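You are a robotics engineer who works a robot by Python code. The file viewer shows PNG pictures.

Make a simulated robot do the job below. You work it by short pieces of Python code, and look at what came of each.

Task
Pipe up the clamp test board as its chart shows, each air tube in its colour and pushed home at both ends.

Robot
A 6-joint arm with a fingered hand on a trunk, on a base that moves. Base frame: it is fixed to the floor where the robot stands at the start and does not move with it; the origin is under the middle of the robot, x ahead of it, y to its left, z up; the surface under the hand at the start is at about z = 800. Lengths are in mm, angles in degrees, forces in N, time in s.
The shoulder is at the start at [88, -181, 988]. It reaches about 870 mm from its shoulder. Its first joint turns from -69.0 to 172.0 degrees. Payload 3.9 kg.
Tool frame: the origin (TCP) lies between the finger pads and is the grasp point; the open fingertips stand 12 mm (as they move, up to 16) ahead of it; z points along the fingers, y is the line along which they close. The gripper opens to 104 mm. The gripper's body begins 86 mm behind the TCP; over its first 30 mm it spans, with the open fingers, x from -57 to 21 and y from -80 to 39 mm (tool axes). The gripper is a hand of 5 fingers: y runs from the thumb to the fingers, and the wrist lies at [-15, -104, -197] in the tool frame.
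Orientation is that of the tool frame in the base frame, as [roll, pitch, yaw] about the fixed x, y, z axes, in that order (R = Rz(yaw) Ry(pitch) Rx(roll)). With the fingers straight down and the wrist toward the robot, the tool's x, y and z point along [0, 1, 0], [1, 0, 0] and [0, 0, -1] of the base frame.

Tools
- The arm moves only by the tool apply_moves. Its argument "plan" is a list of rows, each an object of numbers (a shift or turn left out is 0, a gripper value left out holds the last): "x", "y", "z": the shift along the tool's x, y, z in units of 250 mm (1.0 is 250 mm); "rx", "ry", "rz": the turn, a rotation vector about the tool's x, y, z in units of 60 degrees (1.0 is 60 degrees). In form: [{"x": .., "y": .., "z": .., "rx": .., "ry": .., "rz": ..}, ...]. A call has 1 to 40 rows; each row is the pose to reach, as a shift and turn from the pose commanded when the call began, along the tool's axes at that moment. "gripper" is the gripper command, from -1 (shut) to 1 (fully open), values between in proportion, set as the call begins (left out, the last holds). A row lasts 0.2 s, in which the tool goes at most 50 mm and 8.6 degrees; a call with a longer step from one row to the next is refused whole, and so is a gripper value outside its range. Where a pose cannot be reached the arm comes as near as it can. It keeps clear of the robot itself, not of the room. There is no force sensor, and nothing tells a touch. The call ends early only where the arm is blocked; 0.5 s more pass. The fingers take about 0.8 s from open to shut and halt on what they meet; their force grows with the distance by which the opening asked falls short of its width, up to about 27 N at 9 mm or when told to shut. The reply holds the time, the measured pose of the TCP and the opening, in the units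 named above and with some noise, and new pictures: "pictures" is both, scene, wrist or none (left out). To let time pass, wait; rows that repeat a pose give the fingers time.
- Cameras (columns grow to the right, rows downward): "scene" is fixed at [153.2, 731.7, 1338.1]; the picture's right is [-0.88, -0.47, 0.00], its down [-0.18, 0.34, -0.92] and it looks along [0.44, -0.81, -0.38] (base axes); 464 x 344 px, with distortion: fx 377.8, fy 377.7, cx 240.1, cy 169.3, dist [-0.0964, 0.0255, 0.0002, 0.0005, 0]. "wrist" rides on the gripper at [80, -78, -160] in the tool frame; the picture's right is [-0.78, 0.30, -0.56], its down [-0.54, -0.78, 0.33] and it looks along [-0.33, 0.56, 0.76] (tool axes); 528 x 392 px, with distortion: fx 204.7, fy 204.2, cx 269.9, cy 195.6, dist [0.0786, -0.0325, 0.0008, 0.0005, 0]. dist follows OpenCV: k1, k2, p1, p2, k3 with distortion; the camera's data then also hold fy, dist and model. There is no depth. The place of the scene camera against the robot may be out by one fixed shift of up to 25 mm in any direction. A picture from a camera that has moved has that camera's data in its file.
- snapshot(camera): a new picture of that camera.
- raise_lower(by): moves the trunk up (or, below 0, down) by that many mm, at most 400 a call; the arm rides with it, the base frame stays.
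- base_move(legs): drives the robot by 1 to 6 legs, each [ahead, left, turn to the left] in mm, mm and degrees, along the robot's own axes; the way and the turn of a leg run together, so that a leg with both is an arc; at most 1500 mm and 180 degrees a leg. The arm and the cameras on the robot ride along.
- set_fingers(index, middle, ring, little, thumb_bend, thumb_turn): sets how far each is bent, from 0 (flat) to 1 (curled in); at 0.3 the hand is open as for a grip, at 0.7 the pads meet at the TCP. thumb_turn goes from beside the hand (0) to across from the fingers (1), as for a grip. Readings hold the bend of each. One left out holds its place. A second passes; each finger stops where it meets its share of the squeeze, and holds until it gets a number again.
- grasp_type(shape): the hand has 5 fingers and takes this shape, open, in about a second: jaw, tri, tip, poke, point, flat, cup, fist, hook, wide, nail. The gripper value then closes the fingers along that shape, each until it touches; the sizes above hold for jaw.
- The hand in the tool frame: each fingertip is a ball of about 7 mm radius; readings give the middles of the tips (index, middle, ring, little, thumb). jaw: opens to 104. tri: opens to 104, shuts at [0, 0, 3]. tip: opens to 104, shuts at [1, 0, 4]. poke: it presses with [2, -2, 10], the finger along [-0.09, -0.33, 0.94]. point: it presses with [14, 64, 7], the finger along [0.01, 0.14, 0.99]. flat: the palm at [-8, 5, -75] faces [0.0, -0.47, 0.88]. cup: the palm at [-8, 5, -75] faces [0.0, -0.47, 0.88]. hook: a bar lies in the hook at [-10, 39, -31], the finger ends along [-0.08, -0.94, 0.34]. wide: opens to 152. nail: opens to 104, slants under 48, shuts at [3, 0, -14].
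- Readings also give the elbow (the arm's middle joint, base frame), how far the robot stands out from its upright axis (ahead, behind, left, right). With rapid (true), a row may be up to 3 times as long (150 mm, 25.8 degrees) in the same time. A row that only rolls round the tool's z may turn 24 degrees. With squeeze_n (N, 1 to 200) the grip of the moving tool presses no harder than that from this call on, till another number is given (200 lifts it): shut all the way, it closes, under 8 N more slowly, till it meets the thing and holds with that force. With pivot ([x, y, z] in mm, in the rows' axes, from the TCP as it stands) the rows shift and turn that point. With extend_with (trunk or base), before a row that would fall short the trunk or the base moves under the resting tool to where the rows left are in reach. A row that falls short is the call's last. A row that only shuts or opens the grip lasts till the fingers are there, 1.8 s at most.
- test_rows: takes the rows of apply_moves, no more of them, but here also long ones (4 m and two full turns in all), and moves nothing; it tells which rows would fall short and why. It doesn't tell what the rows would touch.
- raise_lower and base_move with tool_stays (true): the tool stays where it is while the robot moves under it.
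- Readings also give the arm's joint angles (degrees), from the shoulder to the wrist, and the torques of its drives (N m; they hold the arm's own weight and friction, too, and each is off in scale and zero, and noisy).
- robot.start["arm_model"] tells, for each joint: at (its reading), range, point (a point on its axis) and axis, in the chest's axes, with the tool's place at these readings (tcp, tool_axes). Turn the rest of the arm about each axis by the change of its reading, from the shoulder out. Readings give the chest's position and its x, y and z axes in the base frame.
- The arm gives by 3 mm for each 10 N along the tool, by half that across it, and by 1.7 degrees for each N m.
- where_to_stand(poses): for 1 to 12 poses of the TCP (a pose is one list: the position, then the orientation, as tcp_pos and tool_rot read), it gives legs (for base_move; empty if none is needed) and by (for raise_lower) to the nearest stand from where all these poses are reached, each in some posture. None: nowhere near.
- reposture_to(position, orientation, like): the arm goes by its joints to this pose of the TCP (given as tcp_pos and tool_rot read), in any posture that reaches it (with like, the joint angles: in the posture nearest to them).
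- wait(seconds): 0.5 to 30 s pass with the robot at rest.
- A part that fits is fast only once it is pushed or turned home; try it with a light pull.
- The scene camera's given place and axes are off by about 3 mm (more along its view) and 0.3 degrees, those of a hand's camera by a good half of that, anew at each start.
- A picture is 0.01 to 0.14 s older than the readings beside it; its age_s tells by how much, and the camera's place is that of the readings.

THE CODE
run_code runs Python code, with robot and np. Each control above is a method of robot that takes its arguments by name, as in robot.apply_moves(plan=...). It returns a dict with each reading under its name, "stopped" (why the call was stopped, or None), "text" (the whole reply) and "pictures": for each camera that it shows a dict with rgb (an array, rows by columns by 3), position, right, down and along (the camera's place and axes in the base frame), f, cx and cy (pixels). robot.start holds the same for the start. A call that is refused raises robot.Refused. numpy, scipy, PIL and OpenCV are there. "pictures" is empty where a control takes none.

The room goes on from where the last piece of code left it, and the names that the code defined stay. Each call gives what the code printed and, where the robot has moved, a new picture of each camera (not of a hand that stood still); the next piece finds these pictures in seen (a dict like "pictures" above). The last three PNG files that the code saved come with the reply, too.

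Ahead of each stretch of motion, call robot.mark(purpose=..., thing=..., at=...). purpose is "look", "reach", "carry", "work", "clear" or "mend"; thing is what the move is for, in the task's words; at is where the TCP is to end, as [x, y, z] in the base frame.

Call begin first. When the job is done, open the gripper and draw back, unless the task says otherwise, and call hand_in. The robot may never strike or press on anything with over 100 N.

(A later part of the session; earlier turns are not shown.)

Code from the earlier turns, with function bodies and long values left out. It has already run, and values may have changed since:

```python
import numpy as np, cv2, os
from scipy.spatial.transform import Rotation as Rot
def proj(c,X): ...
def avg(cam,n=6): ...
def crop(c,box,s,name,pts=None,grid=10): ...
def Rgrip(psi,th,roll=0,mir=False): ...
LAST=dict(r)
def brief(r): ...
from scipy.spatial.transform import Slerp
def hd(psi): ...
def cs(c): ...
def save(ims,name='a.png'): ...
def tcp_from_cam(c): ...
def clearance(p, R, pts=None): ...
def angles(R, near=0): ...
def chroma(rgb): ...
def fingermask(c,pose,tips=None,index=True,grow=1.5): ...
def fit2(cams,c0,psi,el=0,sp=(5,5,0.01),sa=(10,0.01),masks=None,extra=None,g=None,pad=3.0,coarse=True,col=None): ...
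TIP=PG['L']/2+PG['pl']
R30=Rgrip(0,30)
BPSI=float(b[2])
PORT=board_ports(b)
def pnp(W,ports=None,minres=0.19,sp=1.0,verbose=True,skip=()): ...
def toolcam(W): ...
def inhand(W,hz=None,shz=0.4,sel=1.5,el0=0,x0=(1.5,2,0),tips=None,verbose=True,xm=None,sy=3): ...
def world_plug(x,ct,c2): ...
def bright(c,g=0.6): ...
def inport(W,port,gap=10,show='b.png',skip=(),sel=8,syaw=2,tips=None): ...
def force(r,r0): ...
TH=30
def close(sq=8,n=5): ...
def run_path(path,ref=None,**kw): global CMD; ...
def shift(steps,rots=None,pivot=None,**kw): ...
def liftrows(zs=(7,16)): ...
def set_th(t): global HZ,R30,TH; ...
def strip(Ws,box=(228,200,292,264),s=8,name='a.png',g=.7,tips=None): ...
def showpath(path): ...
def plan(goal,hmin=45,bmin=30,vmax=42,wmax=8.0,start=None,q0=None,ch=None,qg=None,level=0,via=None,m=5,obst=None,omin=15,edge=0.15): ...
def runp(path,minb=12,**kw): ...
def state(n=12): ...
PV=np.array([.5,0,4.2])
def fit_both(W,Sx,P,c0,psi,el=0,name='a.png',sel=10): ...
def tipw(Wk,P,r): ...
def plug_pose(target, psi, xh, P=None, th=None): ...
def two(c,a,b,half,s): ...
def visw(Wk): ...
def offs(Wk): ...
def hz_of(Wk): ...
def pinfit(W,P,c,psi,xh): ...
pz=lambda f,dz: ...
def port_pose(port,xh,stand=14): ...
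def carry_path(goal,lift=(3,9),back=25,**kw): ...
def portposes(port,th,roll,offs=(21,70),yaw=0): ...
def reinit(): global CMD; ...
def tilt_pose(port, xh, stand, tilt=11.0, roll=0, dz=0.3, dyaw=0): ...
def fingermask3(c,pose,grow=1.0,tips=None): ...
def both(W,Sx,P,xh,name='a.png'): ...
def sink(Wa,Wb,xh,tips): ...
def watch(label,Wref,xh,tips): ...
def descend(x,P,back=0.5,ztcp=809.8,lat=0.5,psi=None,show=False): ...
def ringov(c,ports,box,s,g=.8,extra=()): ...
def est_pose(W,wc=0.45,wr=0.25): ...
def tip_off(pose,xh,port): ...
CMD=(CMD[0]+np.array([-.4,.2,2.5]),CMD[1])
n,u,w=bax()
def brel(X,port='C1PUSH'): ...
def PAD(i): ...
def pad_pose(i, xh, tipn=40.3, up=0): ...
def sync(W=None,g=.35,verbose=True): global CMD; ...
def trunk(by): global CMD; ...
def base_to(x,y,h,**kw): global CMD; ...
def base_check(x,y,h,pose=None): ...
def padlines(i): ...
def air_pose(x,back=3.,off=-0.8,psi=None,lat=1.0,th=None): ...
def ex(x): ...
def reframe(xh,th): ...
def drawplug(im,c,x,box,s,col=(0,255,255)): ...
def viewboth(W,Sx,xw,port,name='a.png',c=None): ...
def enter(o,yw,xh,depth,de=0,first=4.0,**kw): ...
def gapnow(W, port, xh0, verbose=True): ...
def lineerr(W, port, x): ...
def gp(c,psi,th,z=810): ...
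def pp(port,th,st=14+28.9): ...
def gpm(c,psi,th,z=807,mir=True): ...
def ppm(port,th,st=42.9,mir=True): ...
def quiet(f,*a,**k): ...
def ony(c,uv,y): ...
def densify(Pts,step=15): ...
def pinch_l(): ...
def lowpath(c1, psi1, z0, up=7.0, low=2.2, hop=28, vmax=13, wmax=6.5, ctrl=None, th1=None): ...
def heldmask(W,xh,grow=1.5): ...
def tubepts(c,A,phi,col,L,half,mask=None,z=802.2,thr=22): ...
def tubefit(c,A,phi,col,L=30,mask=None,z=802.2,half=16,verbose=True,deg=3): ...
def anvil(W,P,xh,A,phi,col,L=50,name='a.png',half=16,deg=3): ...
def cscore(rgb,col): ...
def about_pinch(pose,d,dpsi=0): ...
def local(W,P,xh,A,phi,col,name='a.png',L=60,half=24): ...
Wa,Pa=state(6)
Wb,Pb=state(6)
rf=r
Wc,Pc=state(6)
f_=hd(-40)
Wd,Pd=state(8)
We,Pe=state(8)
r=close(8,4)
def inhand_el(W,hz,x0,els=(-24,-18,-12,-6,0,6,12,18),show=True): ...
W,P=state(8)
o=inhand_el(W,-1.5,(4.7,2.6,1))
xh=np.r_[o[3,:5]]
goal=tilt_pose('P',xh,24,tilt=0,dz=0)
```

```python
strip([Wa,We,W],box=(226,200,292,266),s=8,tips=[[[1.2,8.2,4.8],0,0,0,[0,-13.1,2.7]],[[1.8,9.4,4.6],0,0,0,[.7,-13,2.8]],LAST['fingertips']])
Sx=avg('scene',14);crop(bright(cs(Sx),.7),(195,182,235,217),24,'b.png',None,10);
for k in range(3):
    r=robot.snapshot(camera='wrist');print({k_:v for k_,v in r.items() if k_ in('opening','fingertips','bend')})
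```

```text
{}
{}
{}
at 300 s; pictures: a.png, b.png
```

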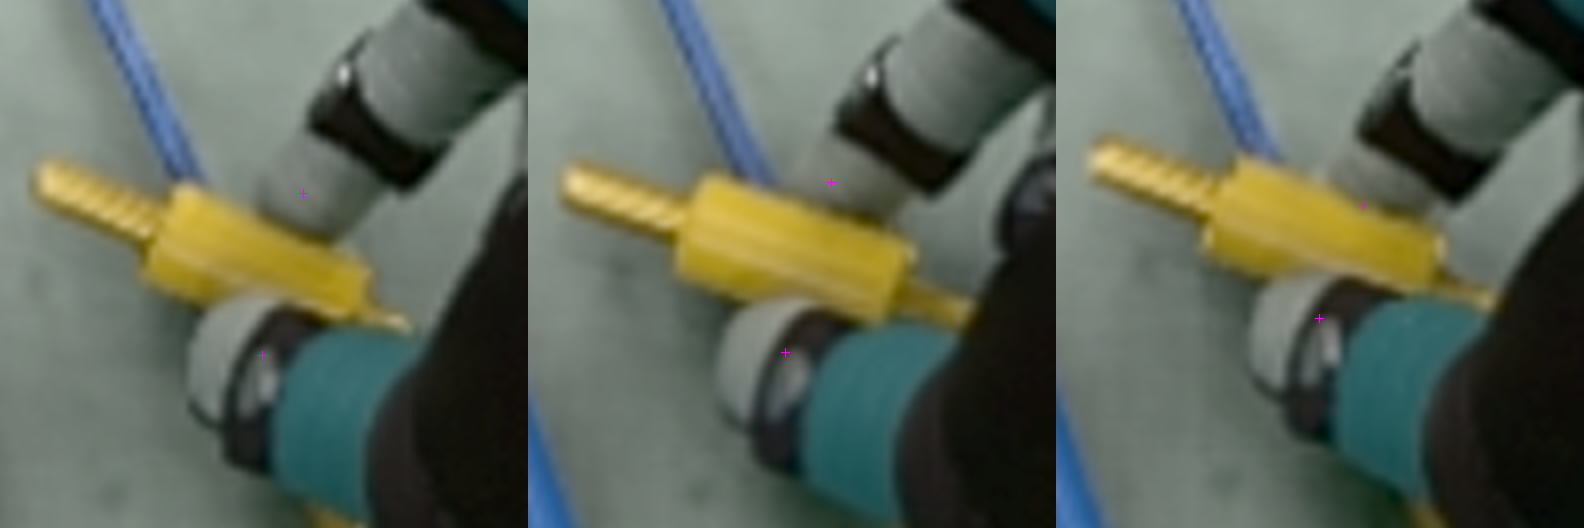

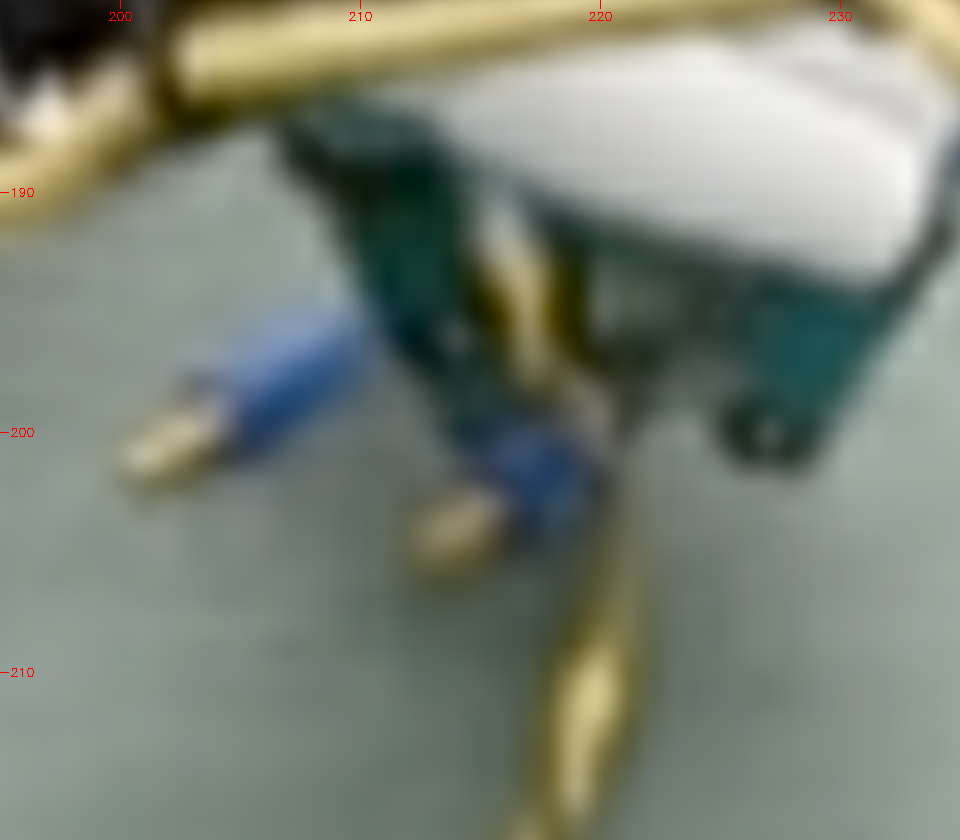

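```python
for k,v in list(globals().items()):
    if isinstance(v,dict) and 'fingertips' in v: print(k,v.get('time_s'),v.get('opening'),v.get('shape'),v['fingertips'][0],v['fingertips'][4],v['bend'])
L_=[]
for k,v in list(globals().items()):
    if isinstance(v,dict) and 'rgb' in v and 'position' in v and v['rgb'].shape[1]==528:
        try:L_.append((k,np.round(tcp_from_cam(v)[0]).tolist(),visw(v).round(1).tolist()))
        except Exception as e:pass
for l in L_:print(l)
```

```text
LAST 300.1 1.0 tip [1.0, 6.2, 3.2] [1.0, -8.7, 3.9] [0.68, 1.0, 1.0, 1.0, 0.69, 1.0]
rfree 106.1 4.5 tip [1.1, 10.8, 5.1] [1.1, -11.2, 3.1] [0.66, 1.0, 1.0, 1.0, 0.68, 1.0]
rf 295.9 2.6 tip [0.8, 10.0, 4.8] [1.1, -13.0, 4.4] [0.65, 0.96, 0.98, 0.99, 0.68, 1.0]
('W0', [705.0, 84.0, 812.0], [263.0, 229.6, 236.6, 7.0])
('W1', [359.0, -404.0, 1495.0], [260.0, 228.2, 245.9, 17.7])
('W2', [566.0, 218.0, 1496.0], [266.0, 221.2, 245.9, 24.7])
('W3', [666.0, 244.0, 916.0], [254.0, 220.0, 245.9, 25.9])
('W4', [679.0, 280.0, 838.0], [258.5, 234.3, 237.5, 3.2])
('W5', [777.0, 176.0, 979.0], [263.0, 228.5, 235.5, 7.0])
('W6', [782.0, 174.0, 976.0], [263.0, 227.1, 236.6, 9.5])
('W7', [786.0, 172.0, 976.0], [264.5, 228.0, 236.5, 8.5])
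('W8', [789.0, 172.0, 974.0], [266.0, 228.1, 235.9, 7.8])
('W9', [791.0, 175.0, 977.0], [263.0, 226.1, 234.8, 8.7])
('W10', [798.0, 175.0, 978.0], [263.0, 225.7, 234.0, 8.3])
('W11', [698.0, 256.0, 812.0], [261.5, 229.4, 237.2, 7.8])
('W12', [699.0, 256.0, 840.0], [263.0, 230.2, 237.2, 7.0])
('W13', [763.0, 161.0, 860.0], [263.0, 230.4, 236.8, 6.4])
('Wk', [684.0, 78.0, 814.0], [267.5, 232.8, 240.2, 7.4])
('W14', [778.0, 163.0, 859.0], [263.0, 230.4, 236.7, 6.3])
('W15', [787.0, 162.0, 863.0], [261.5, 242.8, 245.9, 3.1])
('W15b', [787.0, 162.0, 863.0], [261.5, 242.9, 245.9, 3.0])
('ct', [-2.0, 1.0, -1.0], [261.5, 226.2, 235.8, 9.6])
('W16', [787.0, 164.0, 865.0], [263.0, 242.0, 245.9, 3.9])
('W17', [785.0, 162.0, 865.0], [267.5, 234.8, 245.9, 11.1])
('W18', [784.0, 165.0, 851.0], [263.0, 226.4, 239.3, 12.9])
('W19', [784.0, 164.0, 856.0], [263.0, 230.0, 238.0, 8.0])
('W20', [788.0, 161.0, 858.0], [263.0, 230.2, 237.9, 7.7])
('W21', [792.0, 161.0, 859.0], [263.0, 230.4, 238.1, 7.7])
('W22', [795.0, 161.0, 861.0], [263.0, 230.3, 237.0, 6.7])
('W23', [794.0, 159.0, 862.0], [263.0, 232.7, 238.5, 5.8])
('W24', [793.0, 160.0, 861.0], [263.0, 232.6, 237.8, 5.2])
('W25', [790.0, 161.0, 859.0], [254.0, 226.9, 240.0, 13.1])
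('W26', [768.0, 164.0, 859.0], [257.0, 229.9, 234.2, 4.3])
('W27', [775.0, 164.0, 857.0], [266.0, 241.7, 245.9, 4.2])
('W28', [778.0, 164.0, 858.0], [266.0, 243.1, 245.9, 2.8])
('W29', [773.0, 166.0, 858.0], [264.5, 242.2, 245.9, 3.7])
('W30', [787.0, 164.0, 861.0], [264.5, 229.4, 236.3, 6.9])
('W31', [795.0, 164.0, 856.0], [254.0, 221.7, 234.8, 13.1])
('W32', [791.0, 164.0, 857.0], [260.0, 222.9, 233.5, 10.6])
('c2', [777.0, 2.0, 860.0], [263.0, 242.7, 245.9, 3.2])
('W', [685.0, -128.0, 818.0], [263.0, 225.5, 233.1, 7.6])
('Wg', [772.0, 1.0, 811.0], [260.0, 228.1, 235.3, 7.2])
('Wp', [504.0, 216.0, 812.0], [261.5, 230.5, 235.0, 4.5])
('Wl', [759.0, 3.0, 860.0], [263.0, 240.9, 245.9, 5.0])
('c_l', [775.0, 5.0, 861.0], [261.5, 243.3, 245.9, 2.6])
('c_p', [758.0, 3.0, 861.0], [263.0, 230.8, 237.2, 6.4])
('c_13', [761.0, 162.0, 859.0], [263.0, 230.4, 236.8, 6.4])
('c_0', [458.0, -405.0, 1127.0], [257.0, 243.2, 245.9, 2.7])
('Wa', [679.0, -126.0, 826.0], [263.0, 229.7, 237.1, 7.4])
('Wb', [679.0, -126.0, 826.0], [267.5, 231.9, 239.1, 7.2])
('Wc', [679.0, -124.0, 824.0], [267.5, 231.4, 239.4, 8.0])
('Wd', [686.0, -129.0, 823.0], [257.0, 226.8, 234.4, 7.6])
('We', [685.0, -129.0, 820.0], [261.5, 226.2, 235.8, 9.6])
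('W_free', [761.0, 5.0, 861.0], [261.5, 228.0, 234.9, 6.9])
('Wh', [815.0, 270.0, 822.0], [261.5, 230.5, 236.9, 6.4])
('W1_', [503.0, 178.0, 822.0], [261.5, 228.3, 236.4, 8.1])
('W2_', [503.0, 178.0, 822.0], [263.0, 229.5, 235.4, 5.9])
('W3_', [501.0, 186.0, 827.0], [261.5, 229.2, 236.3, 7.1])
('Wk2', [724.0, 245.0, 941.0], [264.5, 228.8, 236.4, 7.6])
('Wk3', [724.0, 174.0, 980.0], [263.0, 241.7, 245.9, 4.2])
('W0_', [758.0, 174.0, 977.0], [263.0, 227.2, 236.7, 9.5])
at 300 s; pictures: none, as the robot has not moved
```

```python
Wdeep=W
xh=np.array([5.2,0.8,-1.5,-2.2,0])
goal=tilt_pose('P',xh,24,tilt=0,dz=0)
pre=liftrows((3,7,13))
path=pre+plan((goal[0]-18*n,goal[1]),start=pre[-1],hmin=30,bmin=30,vmax=26,wmax=7,level=1.0,omin=15)+[(goal[0]-8*n,goal[1]),(goal[0]-2*n,goal[1]),goal]
showpath(path)
robot.mark(purpose='carry',thing='free plug of the yellow air tube to port P',at=goal[0].round(0).tolist())
r=runp(path)
W,P=state(10);Sx=avg('scene',12);print(visw(W));sync(W)
o=inhand_el(W,-1.5,(5.2,.8,-2),els=(-12,-6,0,6,12))
crop(bright(cs(Sx),.7),(130,160,200,220),14,'b.png',None,10);strip([Wdeep,W],box=(206,190,292,266),s=8)
```

```text
[ 684. -129.  823.] [-44.  25.  -0.]
[ 684. -129.  827.] [-44.  25.  -0.]
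[ 684. -129.  833.] [-44.  25.  -0.]
[ 691. -119.  838.] [-41.  25.  -0.]
[702. -99. 843.] [-34.  25.  -0.]
[709. -78. 845.] [-28.  25.  -0.]
[716. -58. 847.] [-21.  25.  -0.]
[721. -38. 849.] [-15.  25.  -0.]
[725. -17. 853.] [-8. 25. -0.]
[727.  -2. 855.] [-3. 25.  0.]
[728.   6. 857.] [-0. 25.  0.]
[738.   6. 857.] [-0. 25. -0.]
[744.   5. 857.] [-0. 25. -0.]
[746.   5. 857.] [-0. 25. -0.]
rows 14 ikerr 0.0 margin 19 sv 30 dq 7 board 34 table 27 q end [ 10.  43.   0.  68.  -2. -82. 130.]
t 303.3 tcp [746.4, 6.5, 856.5] rot [-179.5, -25.1, -0.2] open 2.0 stopped None
  q [9.0, 43.2, 0.0, 69.9, -1.0, -82.8, 130.2] base [24.3, 301.2, 39.8] trunk [-384.0, 73.0]
  bend [0.68, 0.98, 1.0, 1.0, 0.69, 1.0] tips [[1.5, 7.8, 4.0], [-8.4, -3.1, -55.5], [-25.2, -5.0, -61.2], [-37.0, -5.7, -68.6], [1.2, -9.8, 3.3]]
[266.  226.7 235.8   9.1]
measured - commanded [-0.1  1.2 -0.3]
[[  5.8   0.9  -1.5  -8.2 -12.    7.8]
 [  5.5   1.   -1.5  -5.5  -6.    6.4]
 [  5.3   1.   -1.5  -3.    0.    5.8]
 [  5.5   1.   -1.5  -0.4   6.    6.4]
 [  5.4   1.   -1.5   2.2  12.    6.7]]
at 303 s; pictures: scene, wrist, b.png, a.png
```

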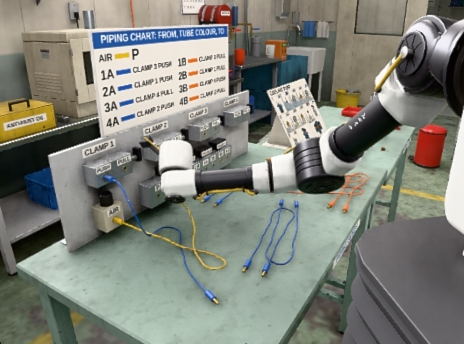

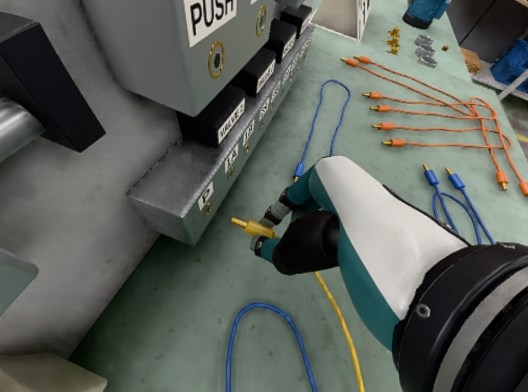

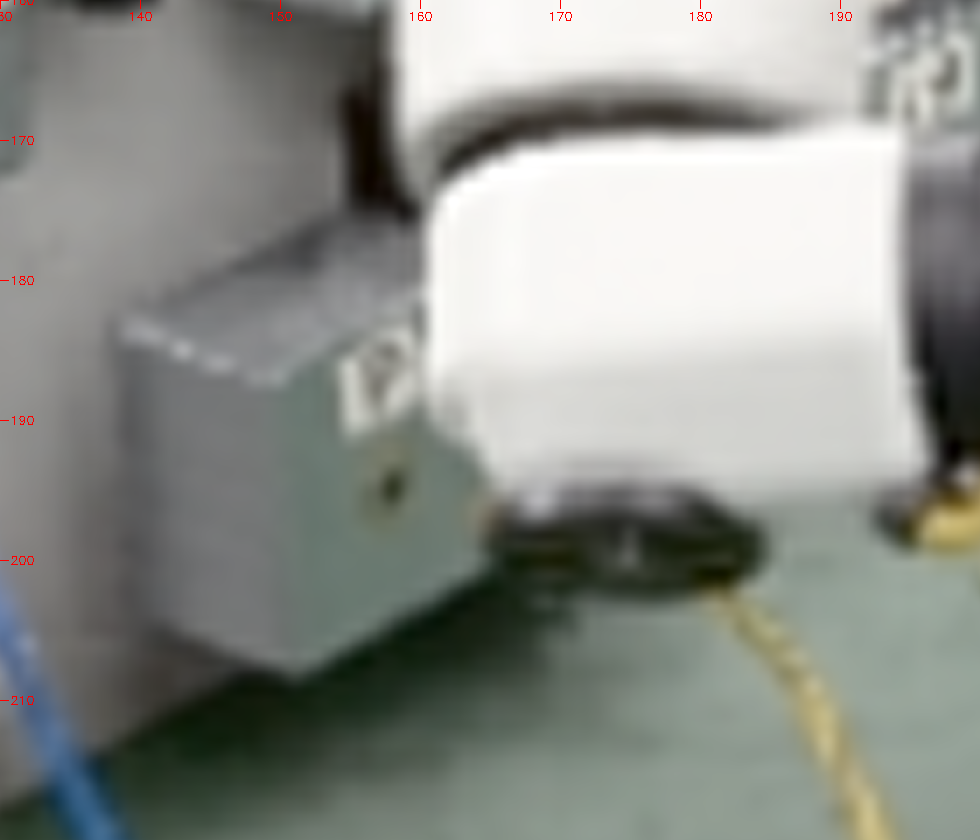

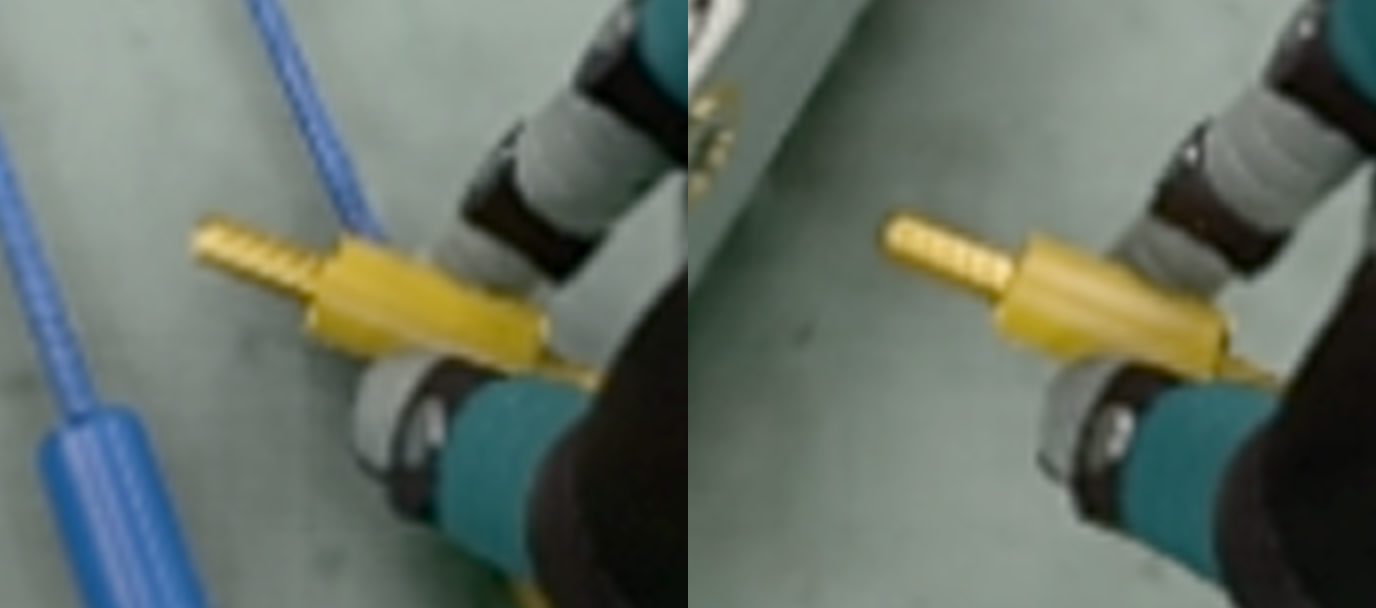

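```python
Sx=avg('scene',30);S=cs(Sx)
xh=np.r_[o[2,:5]];c2,ims=pnp(W)
ps=est_pose(W);print('kin',tip_off(ps,xh,'P'))
X,d=world_plug(xh,toolcam(W),c2);xw=np.r_[X,np.degrees(np.arctan2(d[1],d[0])),np.degrees(np.arcsin(d[2]))];print('pnp',brel(X+TIP*d,'P'))
bs=np.array([152,188,172,204.]);im=drawplug(ringov(S,['P'],bs,40),S,xw,bs,40)
C_=chroma(S['rgb']);yel=(-C_[...,1]+C_[...,0]);print(yel[193:201,162:168].round(0))
bx=np.array([192,190,262,246.]);save([drawplug(ringov(c2,['P'],bx,11),c2,xw,bx,11),im],'a.png')
print(proj(S,[X+(TIP-2)*d,X+(TIP-2)*d+[0,0,2]]))
```

```text
pnp [-0.2 -0.9  0.5 -0.1 -0.   0. ] {'P': [0.1, -0.1], '1A': [-0.0, -0.2], '1B': [-0.1, 0.4], 'C2PUSH': [-0.1, 0.0], 'C2PULL': [0.1, -0.0]}
kin (array([-24. ,   0.9,  -0.3]), np.float64(-0.5581084980890662), np.float64(0.01993300413571296))
pnp [-23.7   0.1  -0.4]
[[-3. -1.  0.  3.  4.  3.]
 [-4. -3.  0.  3.  4.  3.]
 [-4.  0.  6.  9.  6.  2.]
 [-2.  5. 13. 16.  9.  2.]
 [-2.  7. 15. 16.  9.  2.]
 [-3.  2.  8.  9.  6.  3.]
 [-5. -2.  1.  2.  2.  4.]
 [-6. -5. -2. -1.  1.  3.]]
[[164.9 197. ]
 [164.9 196.4]]
at 303 s; pictures: a.png
```

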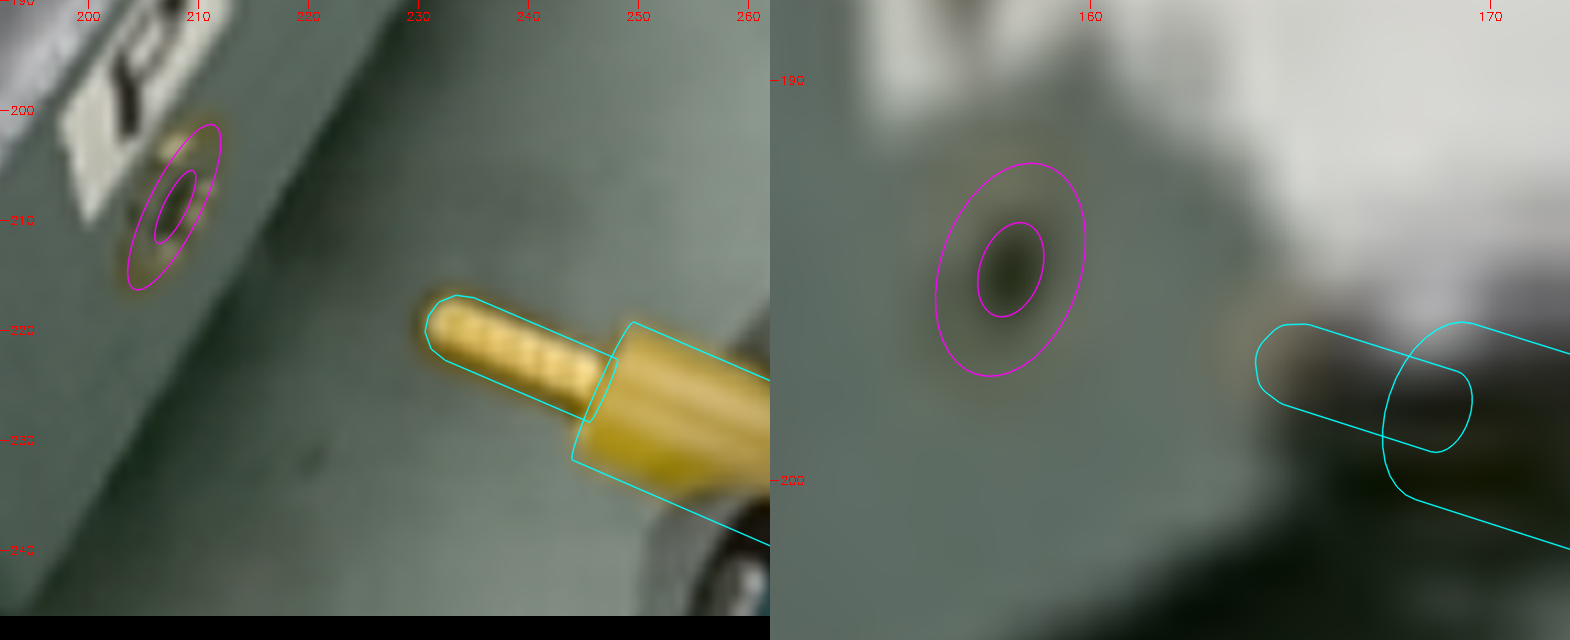

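```python
xh=np.array([5.3,1.25,-0.9,-2.8,0.3])
robot.mark(purpose='carry',thing='free plug of the yellow air tube into port P',at=(CMD[0]+40*n).round(0).tolist())
r=enter(np.array([-23.7,0.45,0.2]),-0.5,xh,-3.0)
def look(port,xh,name='a.png',sc=True,skip=()):
    W,P=state(10);c2,ims=pnp(W,skip=skip);ps=est_pose(W)
    ct=toolcam(W);M=R30@ps[1].T;a,b_=proj(ct,[M@(PORT[port]-ps[0]),M@(PORT[port]-10*n-ps[0])]);e_=(b_-a)/np.linalg.norm(b_-a)
    yy,xx=np.mgrid[:392,:528];mk=((xx-a[0])*e_[0]+(yy-a[1])*e_[1])<2.0
    x,ct,m=inhand(W,hz=xh[2],x0=(xh[0],xh[1],xh[3]),el0=xh[4],sel=.5,shz=.2,xm=mk,verbose=False)
    X,d=world_plug(x,ct,c2);xw=np.r_[X,np.degrees(np.arctan2(d[1],d[0])),np.degrees(np.arcsin(d[2]))]
    ok,yw,el=tip_off(ps,x,port);op=brel(X+(TIP-2.9)*d,port)+[2.9,0,0]
    print('in hand',x,'visw %.1f'%visw(W)[3],'| tip kin',ok,'pnp',op,'yaw %.1f el %.1f'%(yw,el),'| centre off axis',brel(X,port)[1:])
    Sx=avg('scene',16) if sc else None
    if sc:viewboth(W,Sx,xw,port,name,c2)
    return dict(W=W,P=P,x=x,kin=ok,pnp=op,yaw=yw,el=el,xw=xw,S=Sx,c=c2)
L=look('P',xh)
```

```text
pnp [-0.6  7.2 -3.4 -2.3 -0.2 -0. ] {'P': [0.1, -0.0], 'C2PUSH': [-1.0, 0.4], 'C2PULL': [1.4, -0.5]}
in hand [ 5.5  1.4 -0.9 -3.9  0.3] visw 9.7 | tip kin [-3.4  0.6  0.4] pnp [-4.3  1.7  2.9] yaw -0.9 el 0.2 | centre off axis [1.9 2.5]
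at 304 s; pictures: scene, wrist, a.png
```

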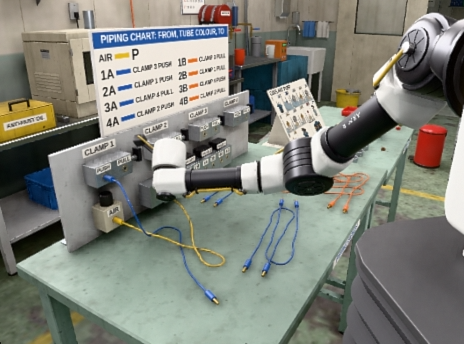

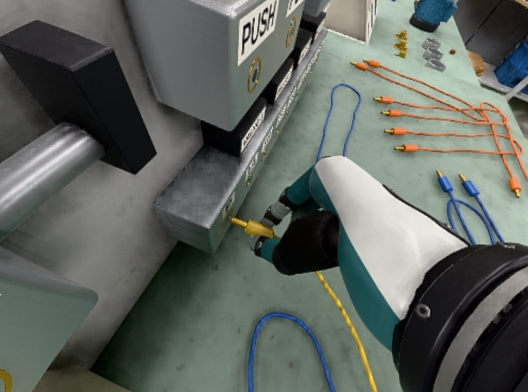

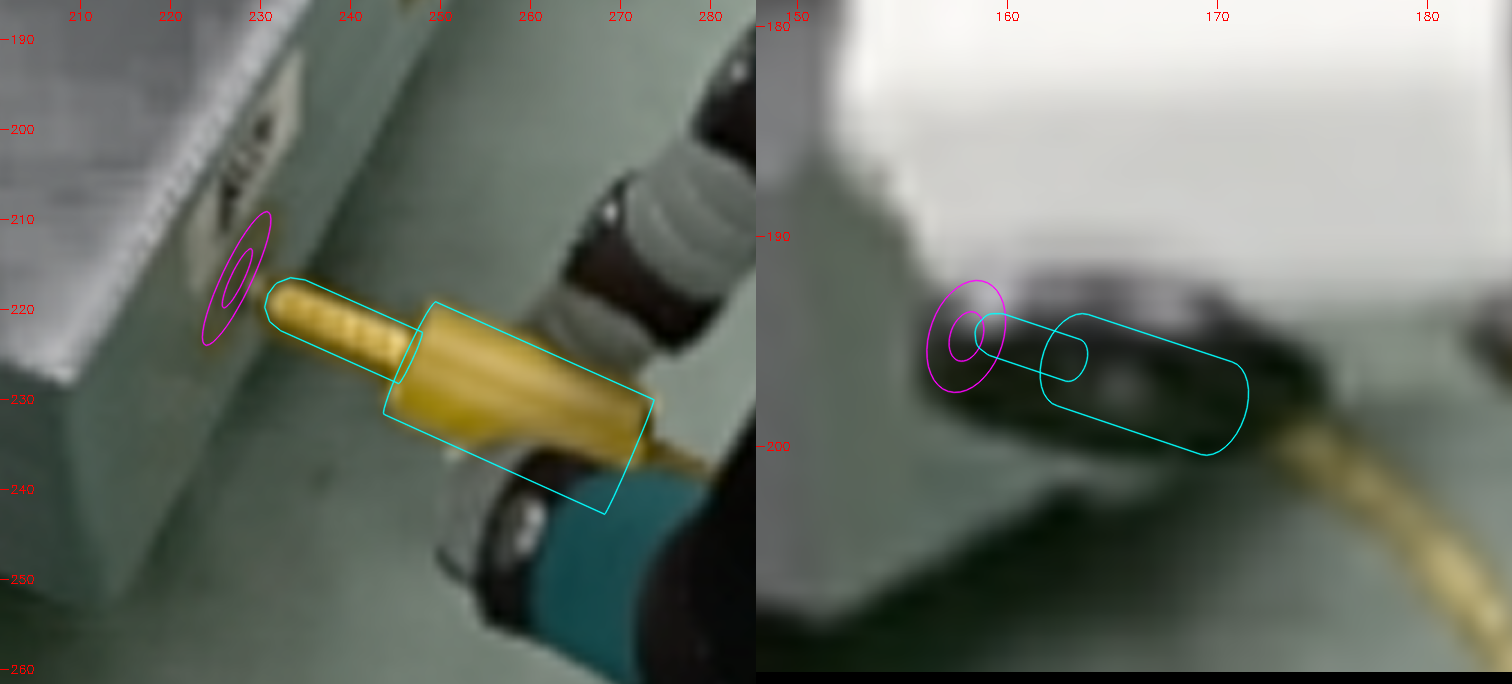

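```python
xh=L['x'];rf=LAST
r=enter(np.array([-3.4,0.5,0.3]),-0.9,xh,3.0)
W,P=state(8);x_,o_=gapnow(W,'P',xh);print('F',force(r,rf),'line',lineerr(W,'P',x_));Ws=[L['W'],W]
if o_[0]>1.2 and abs(x_[0]-xh[0])<1.5:
    robot.mark(purpose='work',thing='push the yellow air tube home in port P',at=(CMD[0]+13.4*n).round(0).tolist())
    r=shift([(0,0,0),(0,0,0),(2,.3,.15),(4,.6,.3),(5.5,.9,.45)],gripper=-1,squeeze_n=14)
    W,P=state(8);x_,o_=gapnow(W,'P',x_);print('F',force(r,rf),'line',lineerr(W,'P',x_),r['fingertips'][0],r['fingertips'][4]);Ws.append(W)
strip(Ws,box=(216,196,292,262),s=6)
```

```text
in hand [ 5.6  1.4 -0.9 -4.8  0.3] depth 3.6 tip off [-0.2 -0.5] yaw -1.0 visw 9.3
F [0.1 0.2 0.2] line [ 3.6  0.2 -0.6]
in hand [ 3.9  0.4 -0.9 -4.9  0.3] depth 6.3 tip off [-1.6 -1.2] yaw -1.2 visw 9.1
F [4.7 1.  0.6] line [ 6.3 -1.1 -1.2] [0.4, 7.6, 4.9] [0.9, -8.8, 3.5]
at 307 s; pictures: scene, wrist, a.png
```

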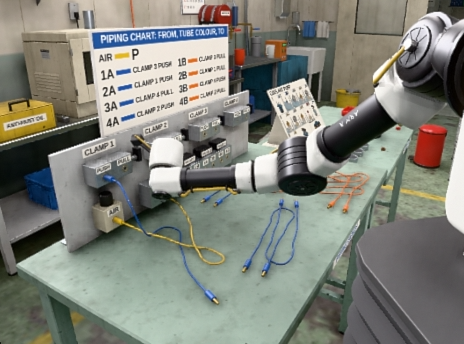

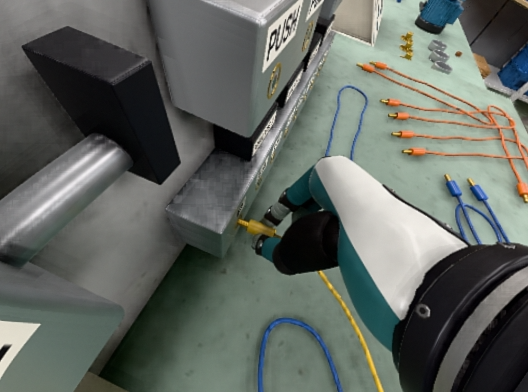

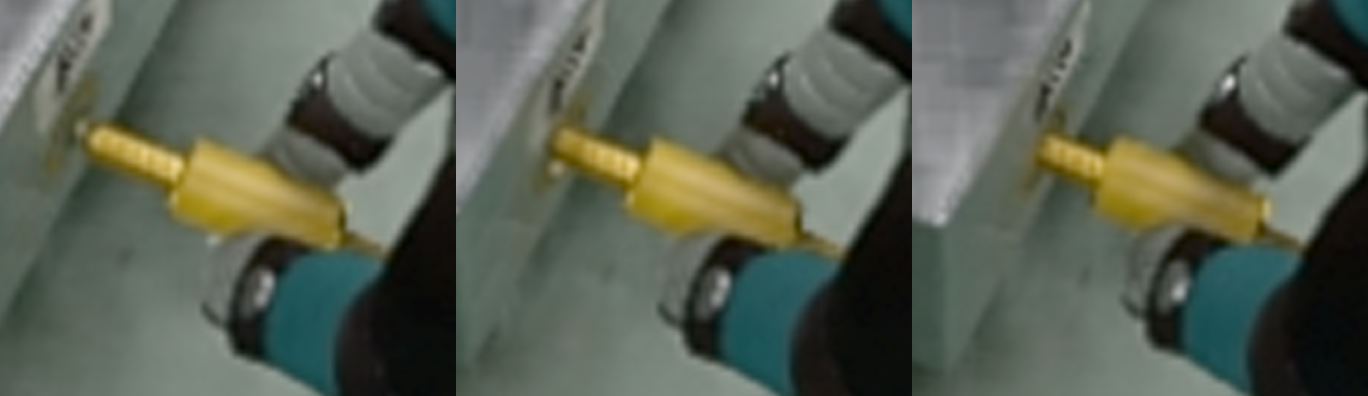

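```python
r=shift([(0,0,0),(2,.7,.35),(4,1.2,.6),(6,1.6,.85),(8,2.0,1.1)],[(0,0),(0,0),(0,0),(0,0),(0,0)],PV,gripper=-1,squeeze_n=22)
W,P=state(8);x_,o_=gapnow(W,'P',x_);print('F',force(r,rf),'line',lineerr(W,'P',x_),r['fingertips'][0],r['fingertips'][4],r['tool_rot']);Ws.append(W)
strip(Ws[-2:],box=(226,200,292,258),s=10)
```

```text
in hand [ 3.5 -0.9 -0.9 -5.1  0.3] depth 10.2 tip off [-1.6 -1.9] yaw -1.6 visw 9.9
F [9.  2.5 2.5] line [10.2 -0.9 -1.8] [0.7, 6.8, 4.1] [0.1, -6.5, 1.6] [-179.7, -24.4, 0.8]
at 308 s; pictures: scene, wrist, a.png
```

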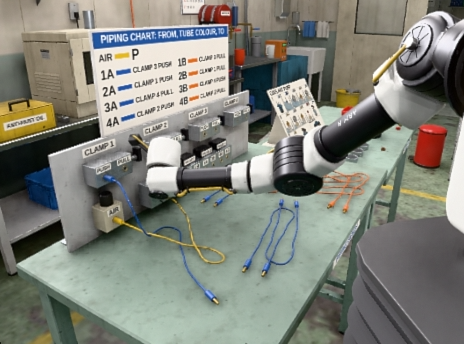

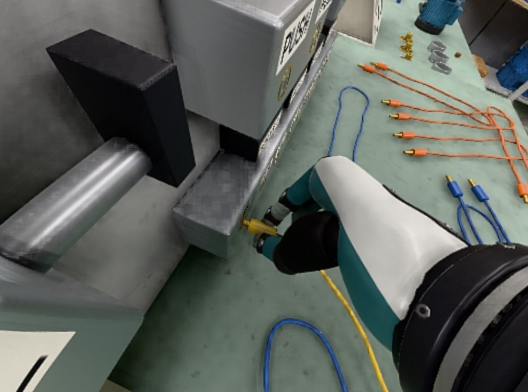

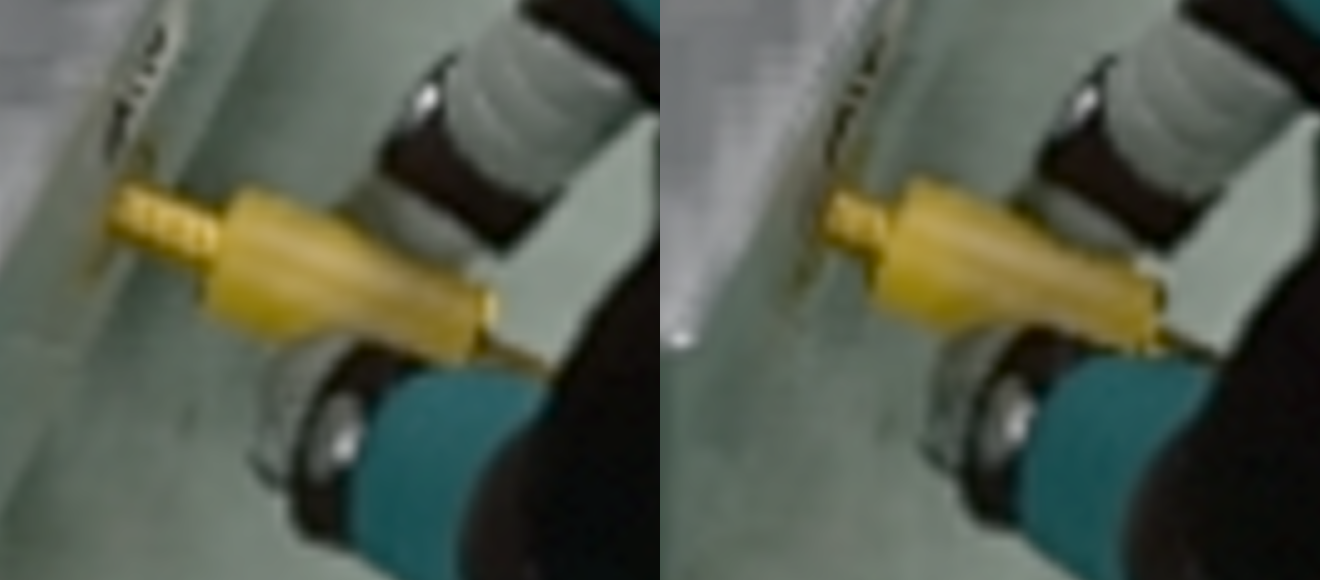

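```python
r=shift([(0,0,0),(2.5,.1,.05),(5,.25,.15),(7.5,.4,.25),(9.5,.5,.3)],gripper=-1,squeeze_n=27)
W,P=state(8);x_,o_=gapnow(W,'P',x_);print('F',force(r,rf),'line',lineerr(W,'P',x_),r['fingertips'][0],r['fingertips'][4],r['tool_rot']);Ws.append(W)
strip(Ws[-2:],box=(226,200,292,258),s=10)
```

```text
in hand [-1.1 -2.7 -0.9 -3.5  0.3] depth 12.9 tip off [-2.1 -4.9] yaw -0.0 visw 10.3
F [14.5  2.2  7.8] line [12.9 -2.1 -4.8] [0.9, 6.1, 4.2] [-2.2, -6.8, 1.3] [-179.6, -24.1, 0.5]
at 310 s; pictures: scene, wrist, a.png
```

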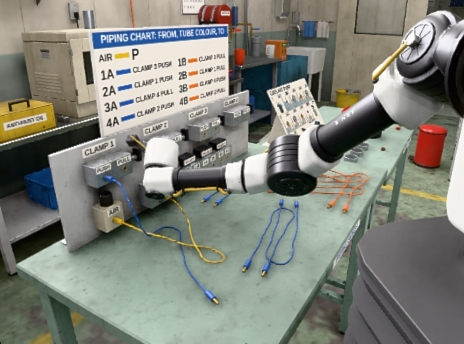

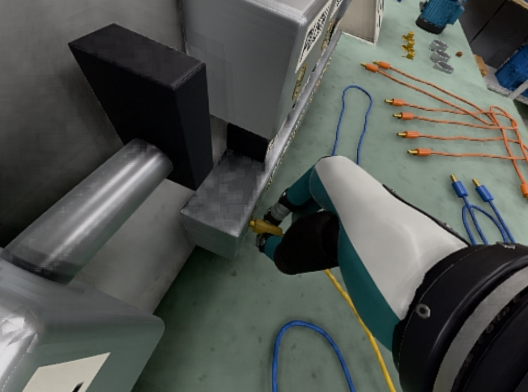

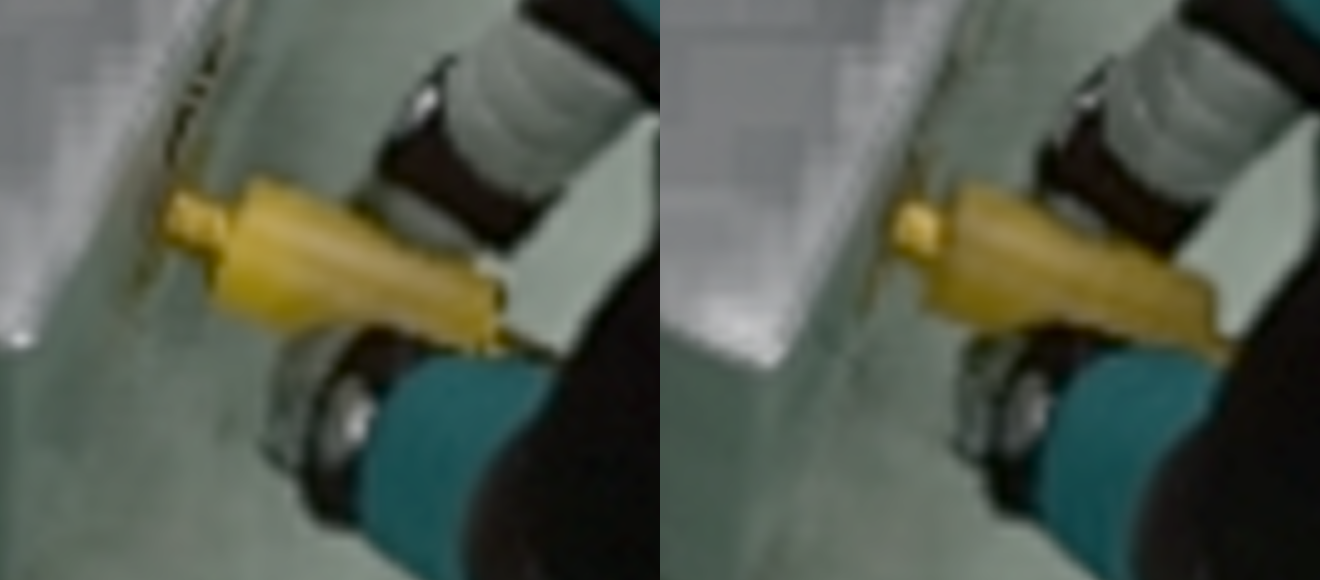

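```python
robot.mark(purpose='mend',thing='grip the yellow plug in port P anew',at=(PORT['P']-22*n).round(0).tolist())
r=shift([(-4,-.8,-.5),(-8,-2,-1)],gripper=-1,squeeze_n=12)
set_th(31)
gap=3.5;xp=np.r_[PORT['P']-(gap+12.5)*n,BPSI,0]
g=air_pose(xp,back=4.0,off=-0.5,lat=0.5)
sl=Slerp([0,1],Rot.from_matrix([CMD[1],g[1]]));a=CMD
r=run_path([a,a]+[(a[0]+(g[0]-a[0])*f,sl(f).as_matrix()) for f in (.5,1)],gripper=-0.58);brief(r)
W,P=state(10);I=inport(W,'P',gap=3.5,skip=('1A','1B','2A','2B','3A','3B','4A','4B'));print(CMD[0],P[0],r['tcp_pos'])
ps=est_pose(W,.5,.5);print('port axis in the level frame',R30@ps[1].T@(xp[:3]-ps[0]))
```

```text
t 313.0 tcp [783.4, 4.1, 856.8] rot [-179.7, -30.9, -2.2] open 22.7 stopped None
  q [16.8, 40.2, 0.0, 58.3, -8.5, -74.7, 132.9] base [24.3, 301.2, 39.8] trunk [-384.0, 73.0]
  bend [0.61, 0.93, 0.95, 0.96, 0.62, 1.0] tips [[0.8, 19.6, 4.3], [-7.7, -4.5, -48.0], [-24.3, -7.8, -56.4], [-36.8, -7.8, -62.0], [-0.4, -19.0, 2.5]]
pnp [-0.2 -1.8  0.6  0.1  0.1  0. ] {'C2PUSH': [0.0, -0.2], 'C2PULL': [-0.1, 0.2]}
front (in,left,up) [-3.9 -1.1  0.1] yaw -0.1 el -2.1 e 6.5 | centre in level frame [5.4 1.4 0. ]
[781.6   4.2 858.1] [781.5   3.4 855.5] [783.4, 4.1, 856.8]
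port axis in the level frame [ 5.7  0.8 -0.9]
at 313 s; pictures: scene, wrist, b.png
```

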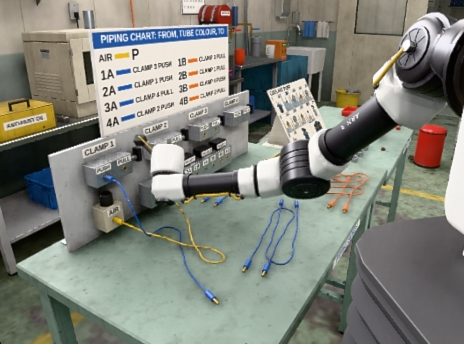

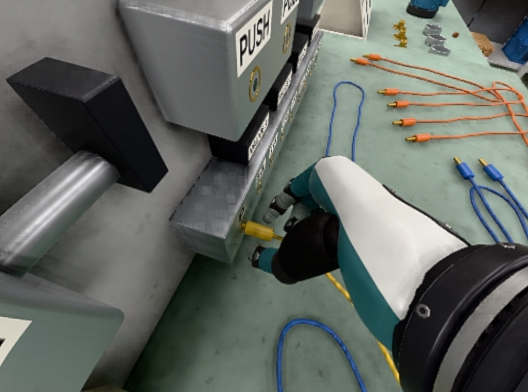

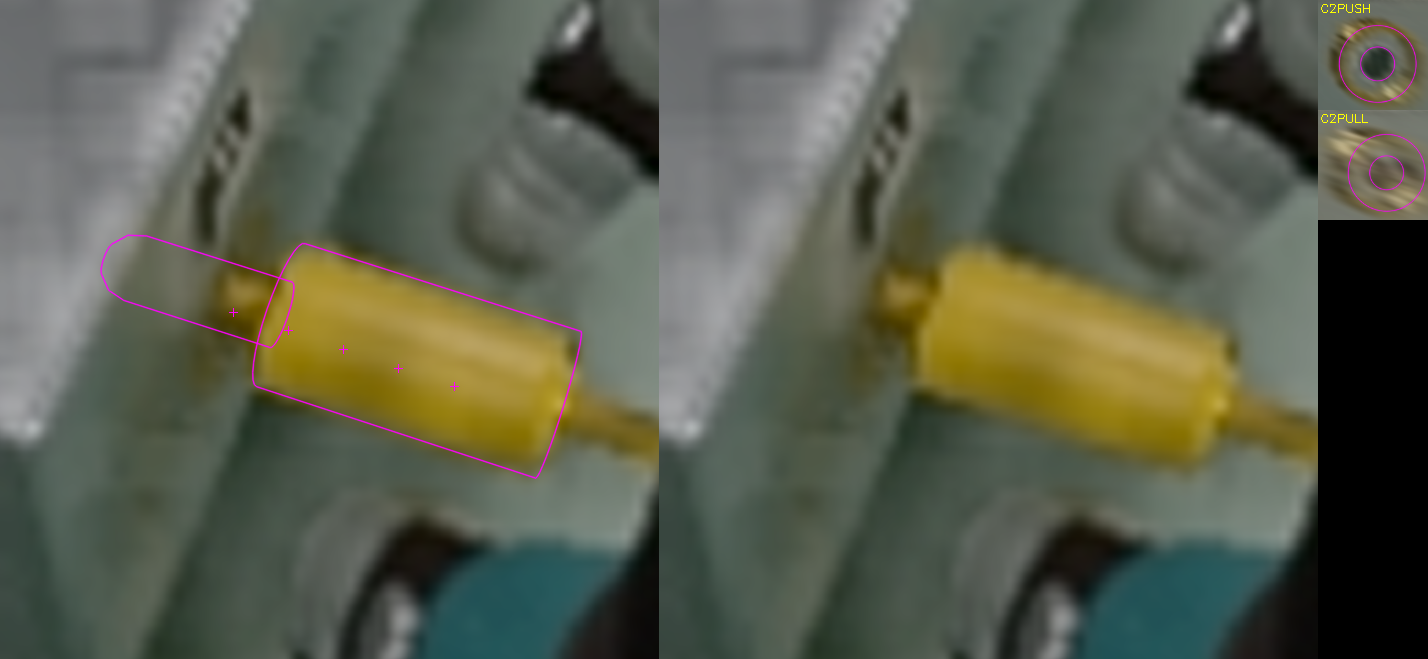

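```python
r=shift([(-1.0,.2,2.3)]);rf=LAST
r=close(22,4);W,P=state(8);x_,o_=gapnow(W,'P',np.array([6.3,0,-2.8,0,0]));print('F',force(r,rf),P[0]);Ws=[W]
robot.mark(purpose='work',thing='push the yellow air tube home in port P',at=(CMD[0]+4*n).round(0).tolist())
r=shift([(3,.6,.3),(6,1.2,.6),(9,1.8,.9),(12,2.3,1.1),(14.5,2.6,1.2)])
W,P=state(8);x_,o_=gapnow(W,'P',x_);print('F',force(r,rf),'line',lineerr(W,'P',x_),r['fingertips'][0],r['fingertips'][4],r['tool_rot'],P[0]);Ws.append(W)
strip(Ws,box=(226,200,292,258),s=10)
```

```text
t 315.4 tcp [781.9, 6.5, 859.5] rot [-179.6, -31.0, -2.4] open 6.1 stopped None
  q [16.6, 40.4, 0.0, 59.1, -8.2, -75.4, 132.8] base [24.3, 301.2, 39.8] trunk [-384.0, 73.0]
  bend [0.66, 0.99, 1.0, 1.0, 0.68, 1.0] tips [[1.4, 10.9, 4.6], [-8.4, -2.9, -55.8], [-24.8, -6.3, -63.5], [-35.8, -8.2, -69.0], [-0.1, -10.6, 3.6]]
in hand [ 5.9  1.  -2.8 -3.3  0. ] depth 11.9 tip off [1.2 1. ] yaw -3.0 visw 8.0
F [-0.2  0.6  0.9] [781.2   6.  858.8]
in hand [-0.9  1.9 -2.8  0.2  0. ] depth 10.8 tip off [1.6 3. ] yaw 0.1 visw 6.4
F [15.9  2.6 -2.1] line [10.8  1.5  3.1] [0.4, 10.2, 3.9] [-5.5, -9.0, 1.3] [-180.0, -30.5, -2.8] [787.1   3.8 860.5]
at 317 s; pictures: scene, wrist, a.png
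```

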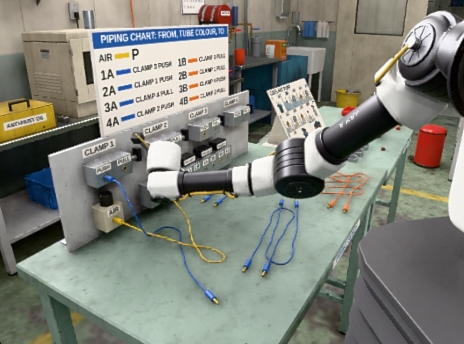

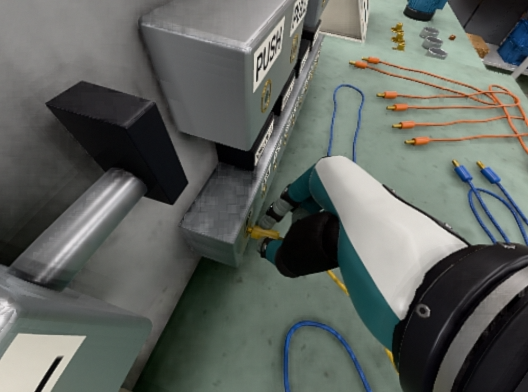

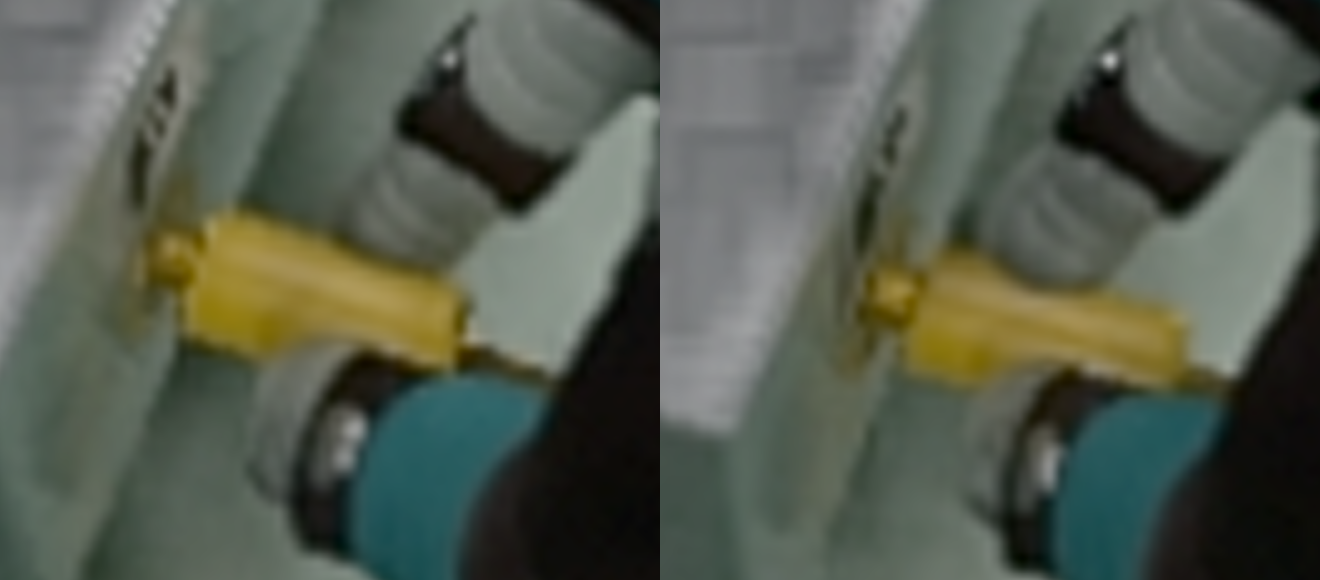

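```python
robot.mark(purpose='mend',thing='push the yellow plug home from behind',at=(PORT['P']-39*n).round(0).tolist())
r=shift([(-5,-1,-.6),(-10,-2,-1.2)])
def rear_pose(port,gap,back=8.5,yaw=-8,off=0.,lat=0.5,th=None):
    R=Rgrip(BPSI+yaw,TH if th is None else th);return PORT[port]-(gap+25+back)*n-lat*u+off*w-R@PV,R
g=rear_pose('P',4.0,off=0.3);sl=Slerp([0,1],Rot.from_matrix([CMD[1],g[1]]));a=CMD
r=run_path([a,a]+[(a[0]+(g[0]-a[0])*f,sl(f).as_matrix()) for f in (.4,.8,1)],gripper=-0.62);brief(r)
W,P=state(10);I=inport(W,'P',gap=3.9,skip=('1A','1B','2A','2B','3A','3B','4A','4B'));print(CMD[0],P[0],r['tcp_pos'])
ps=est_pose(W,.5,.5);print('pinch rel port',brel(ps[0]+ps[1]@PV,'P'))
```

```text
t 319.6 tcp [764.1, 6.3, 858.0] rot [-179.6, -31.0, -10.5] open 17.9 stopped None
  q [18.0, 38.5, 0.0, 58.9, -10.4, -82.2, 138.6] base [24.3, 301.2, 39.8] trunk [-384.0, 73.0]
  bend [0.61, 0.93, 0.95, 0.96, 0.63, 1.0] tips [[0.3, 16.9, 3.8], [-8.0, -4.6, -47.4], [-24.6, -6.7, -54.5], [-37.2, -9.3, -61.4], [-0.2, -18.7, 2.7]]
pnp [-0.4  0.3 -0.5 -0.  -0.  -0. ] {'C2PUSH': [-0.1, 0.1], 'C2PULL': [0.1, -0.1]}
front (in,left,up) [-4.4 -0.2 -0.1] yaw -0.5 el 1.0 e 4.9 | centre in level frame [22.5  2.7 -3. ]
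[764.2   5.3 858.9] [764.3   5.1 857.6] [764.1, 6.3, 858.0]
pinch rel port [-37.5  -0.1  -0.7]
at 320 s; pictures: scene, wrist, b.png
```

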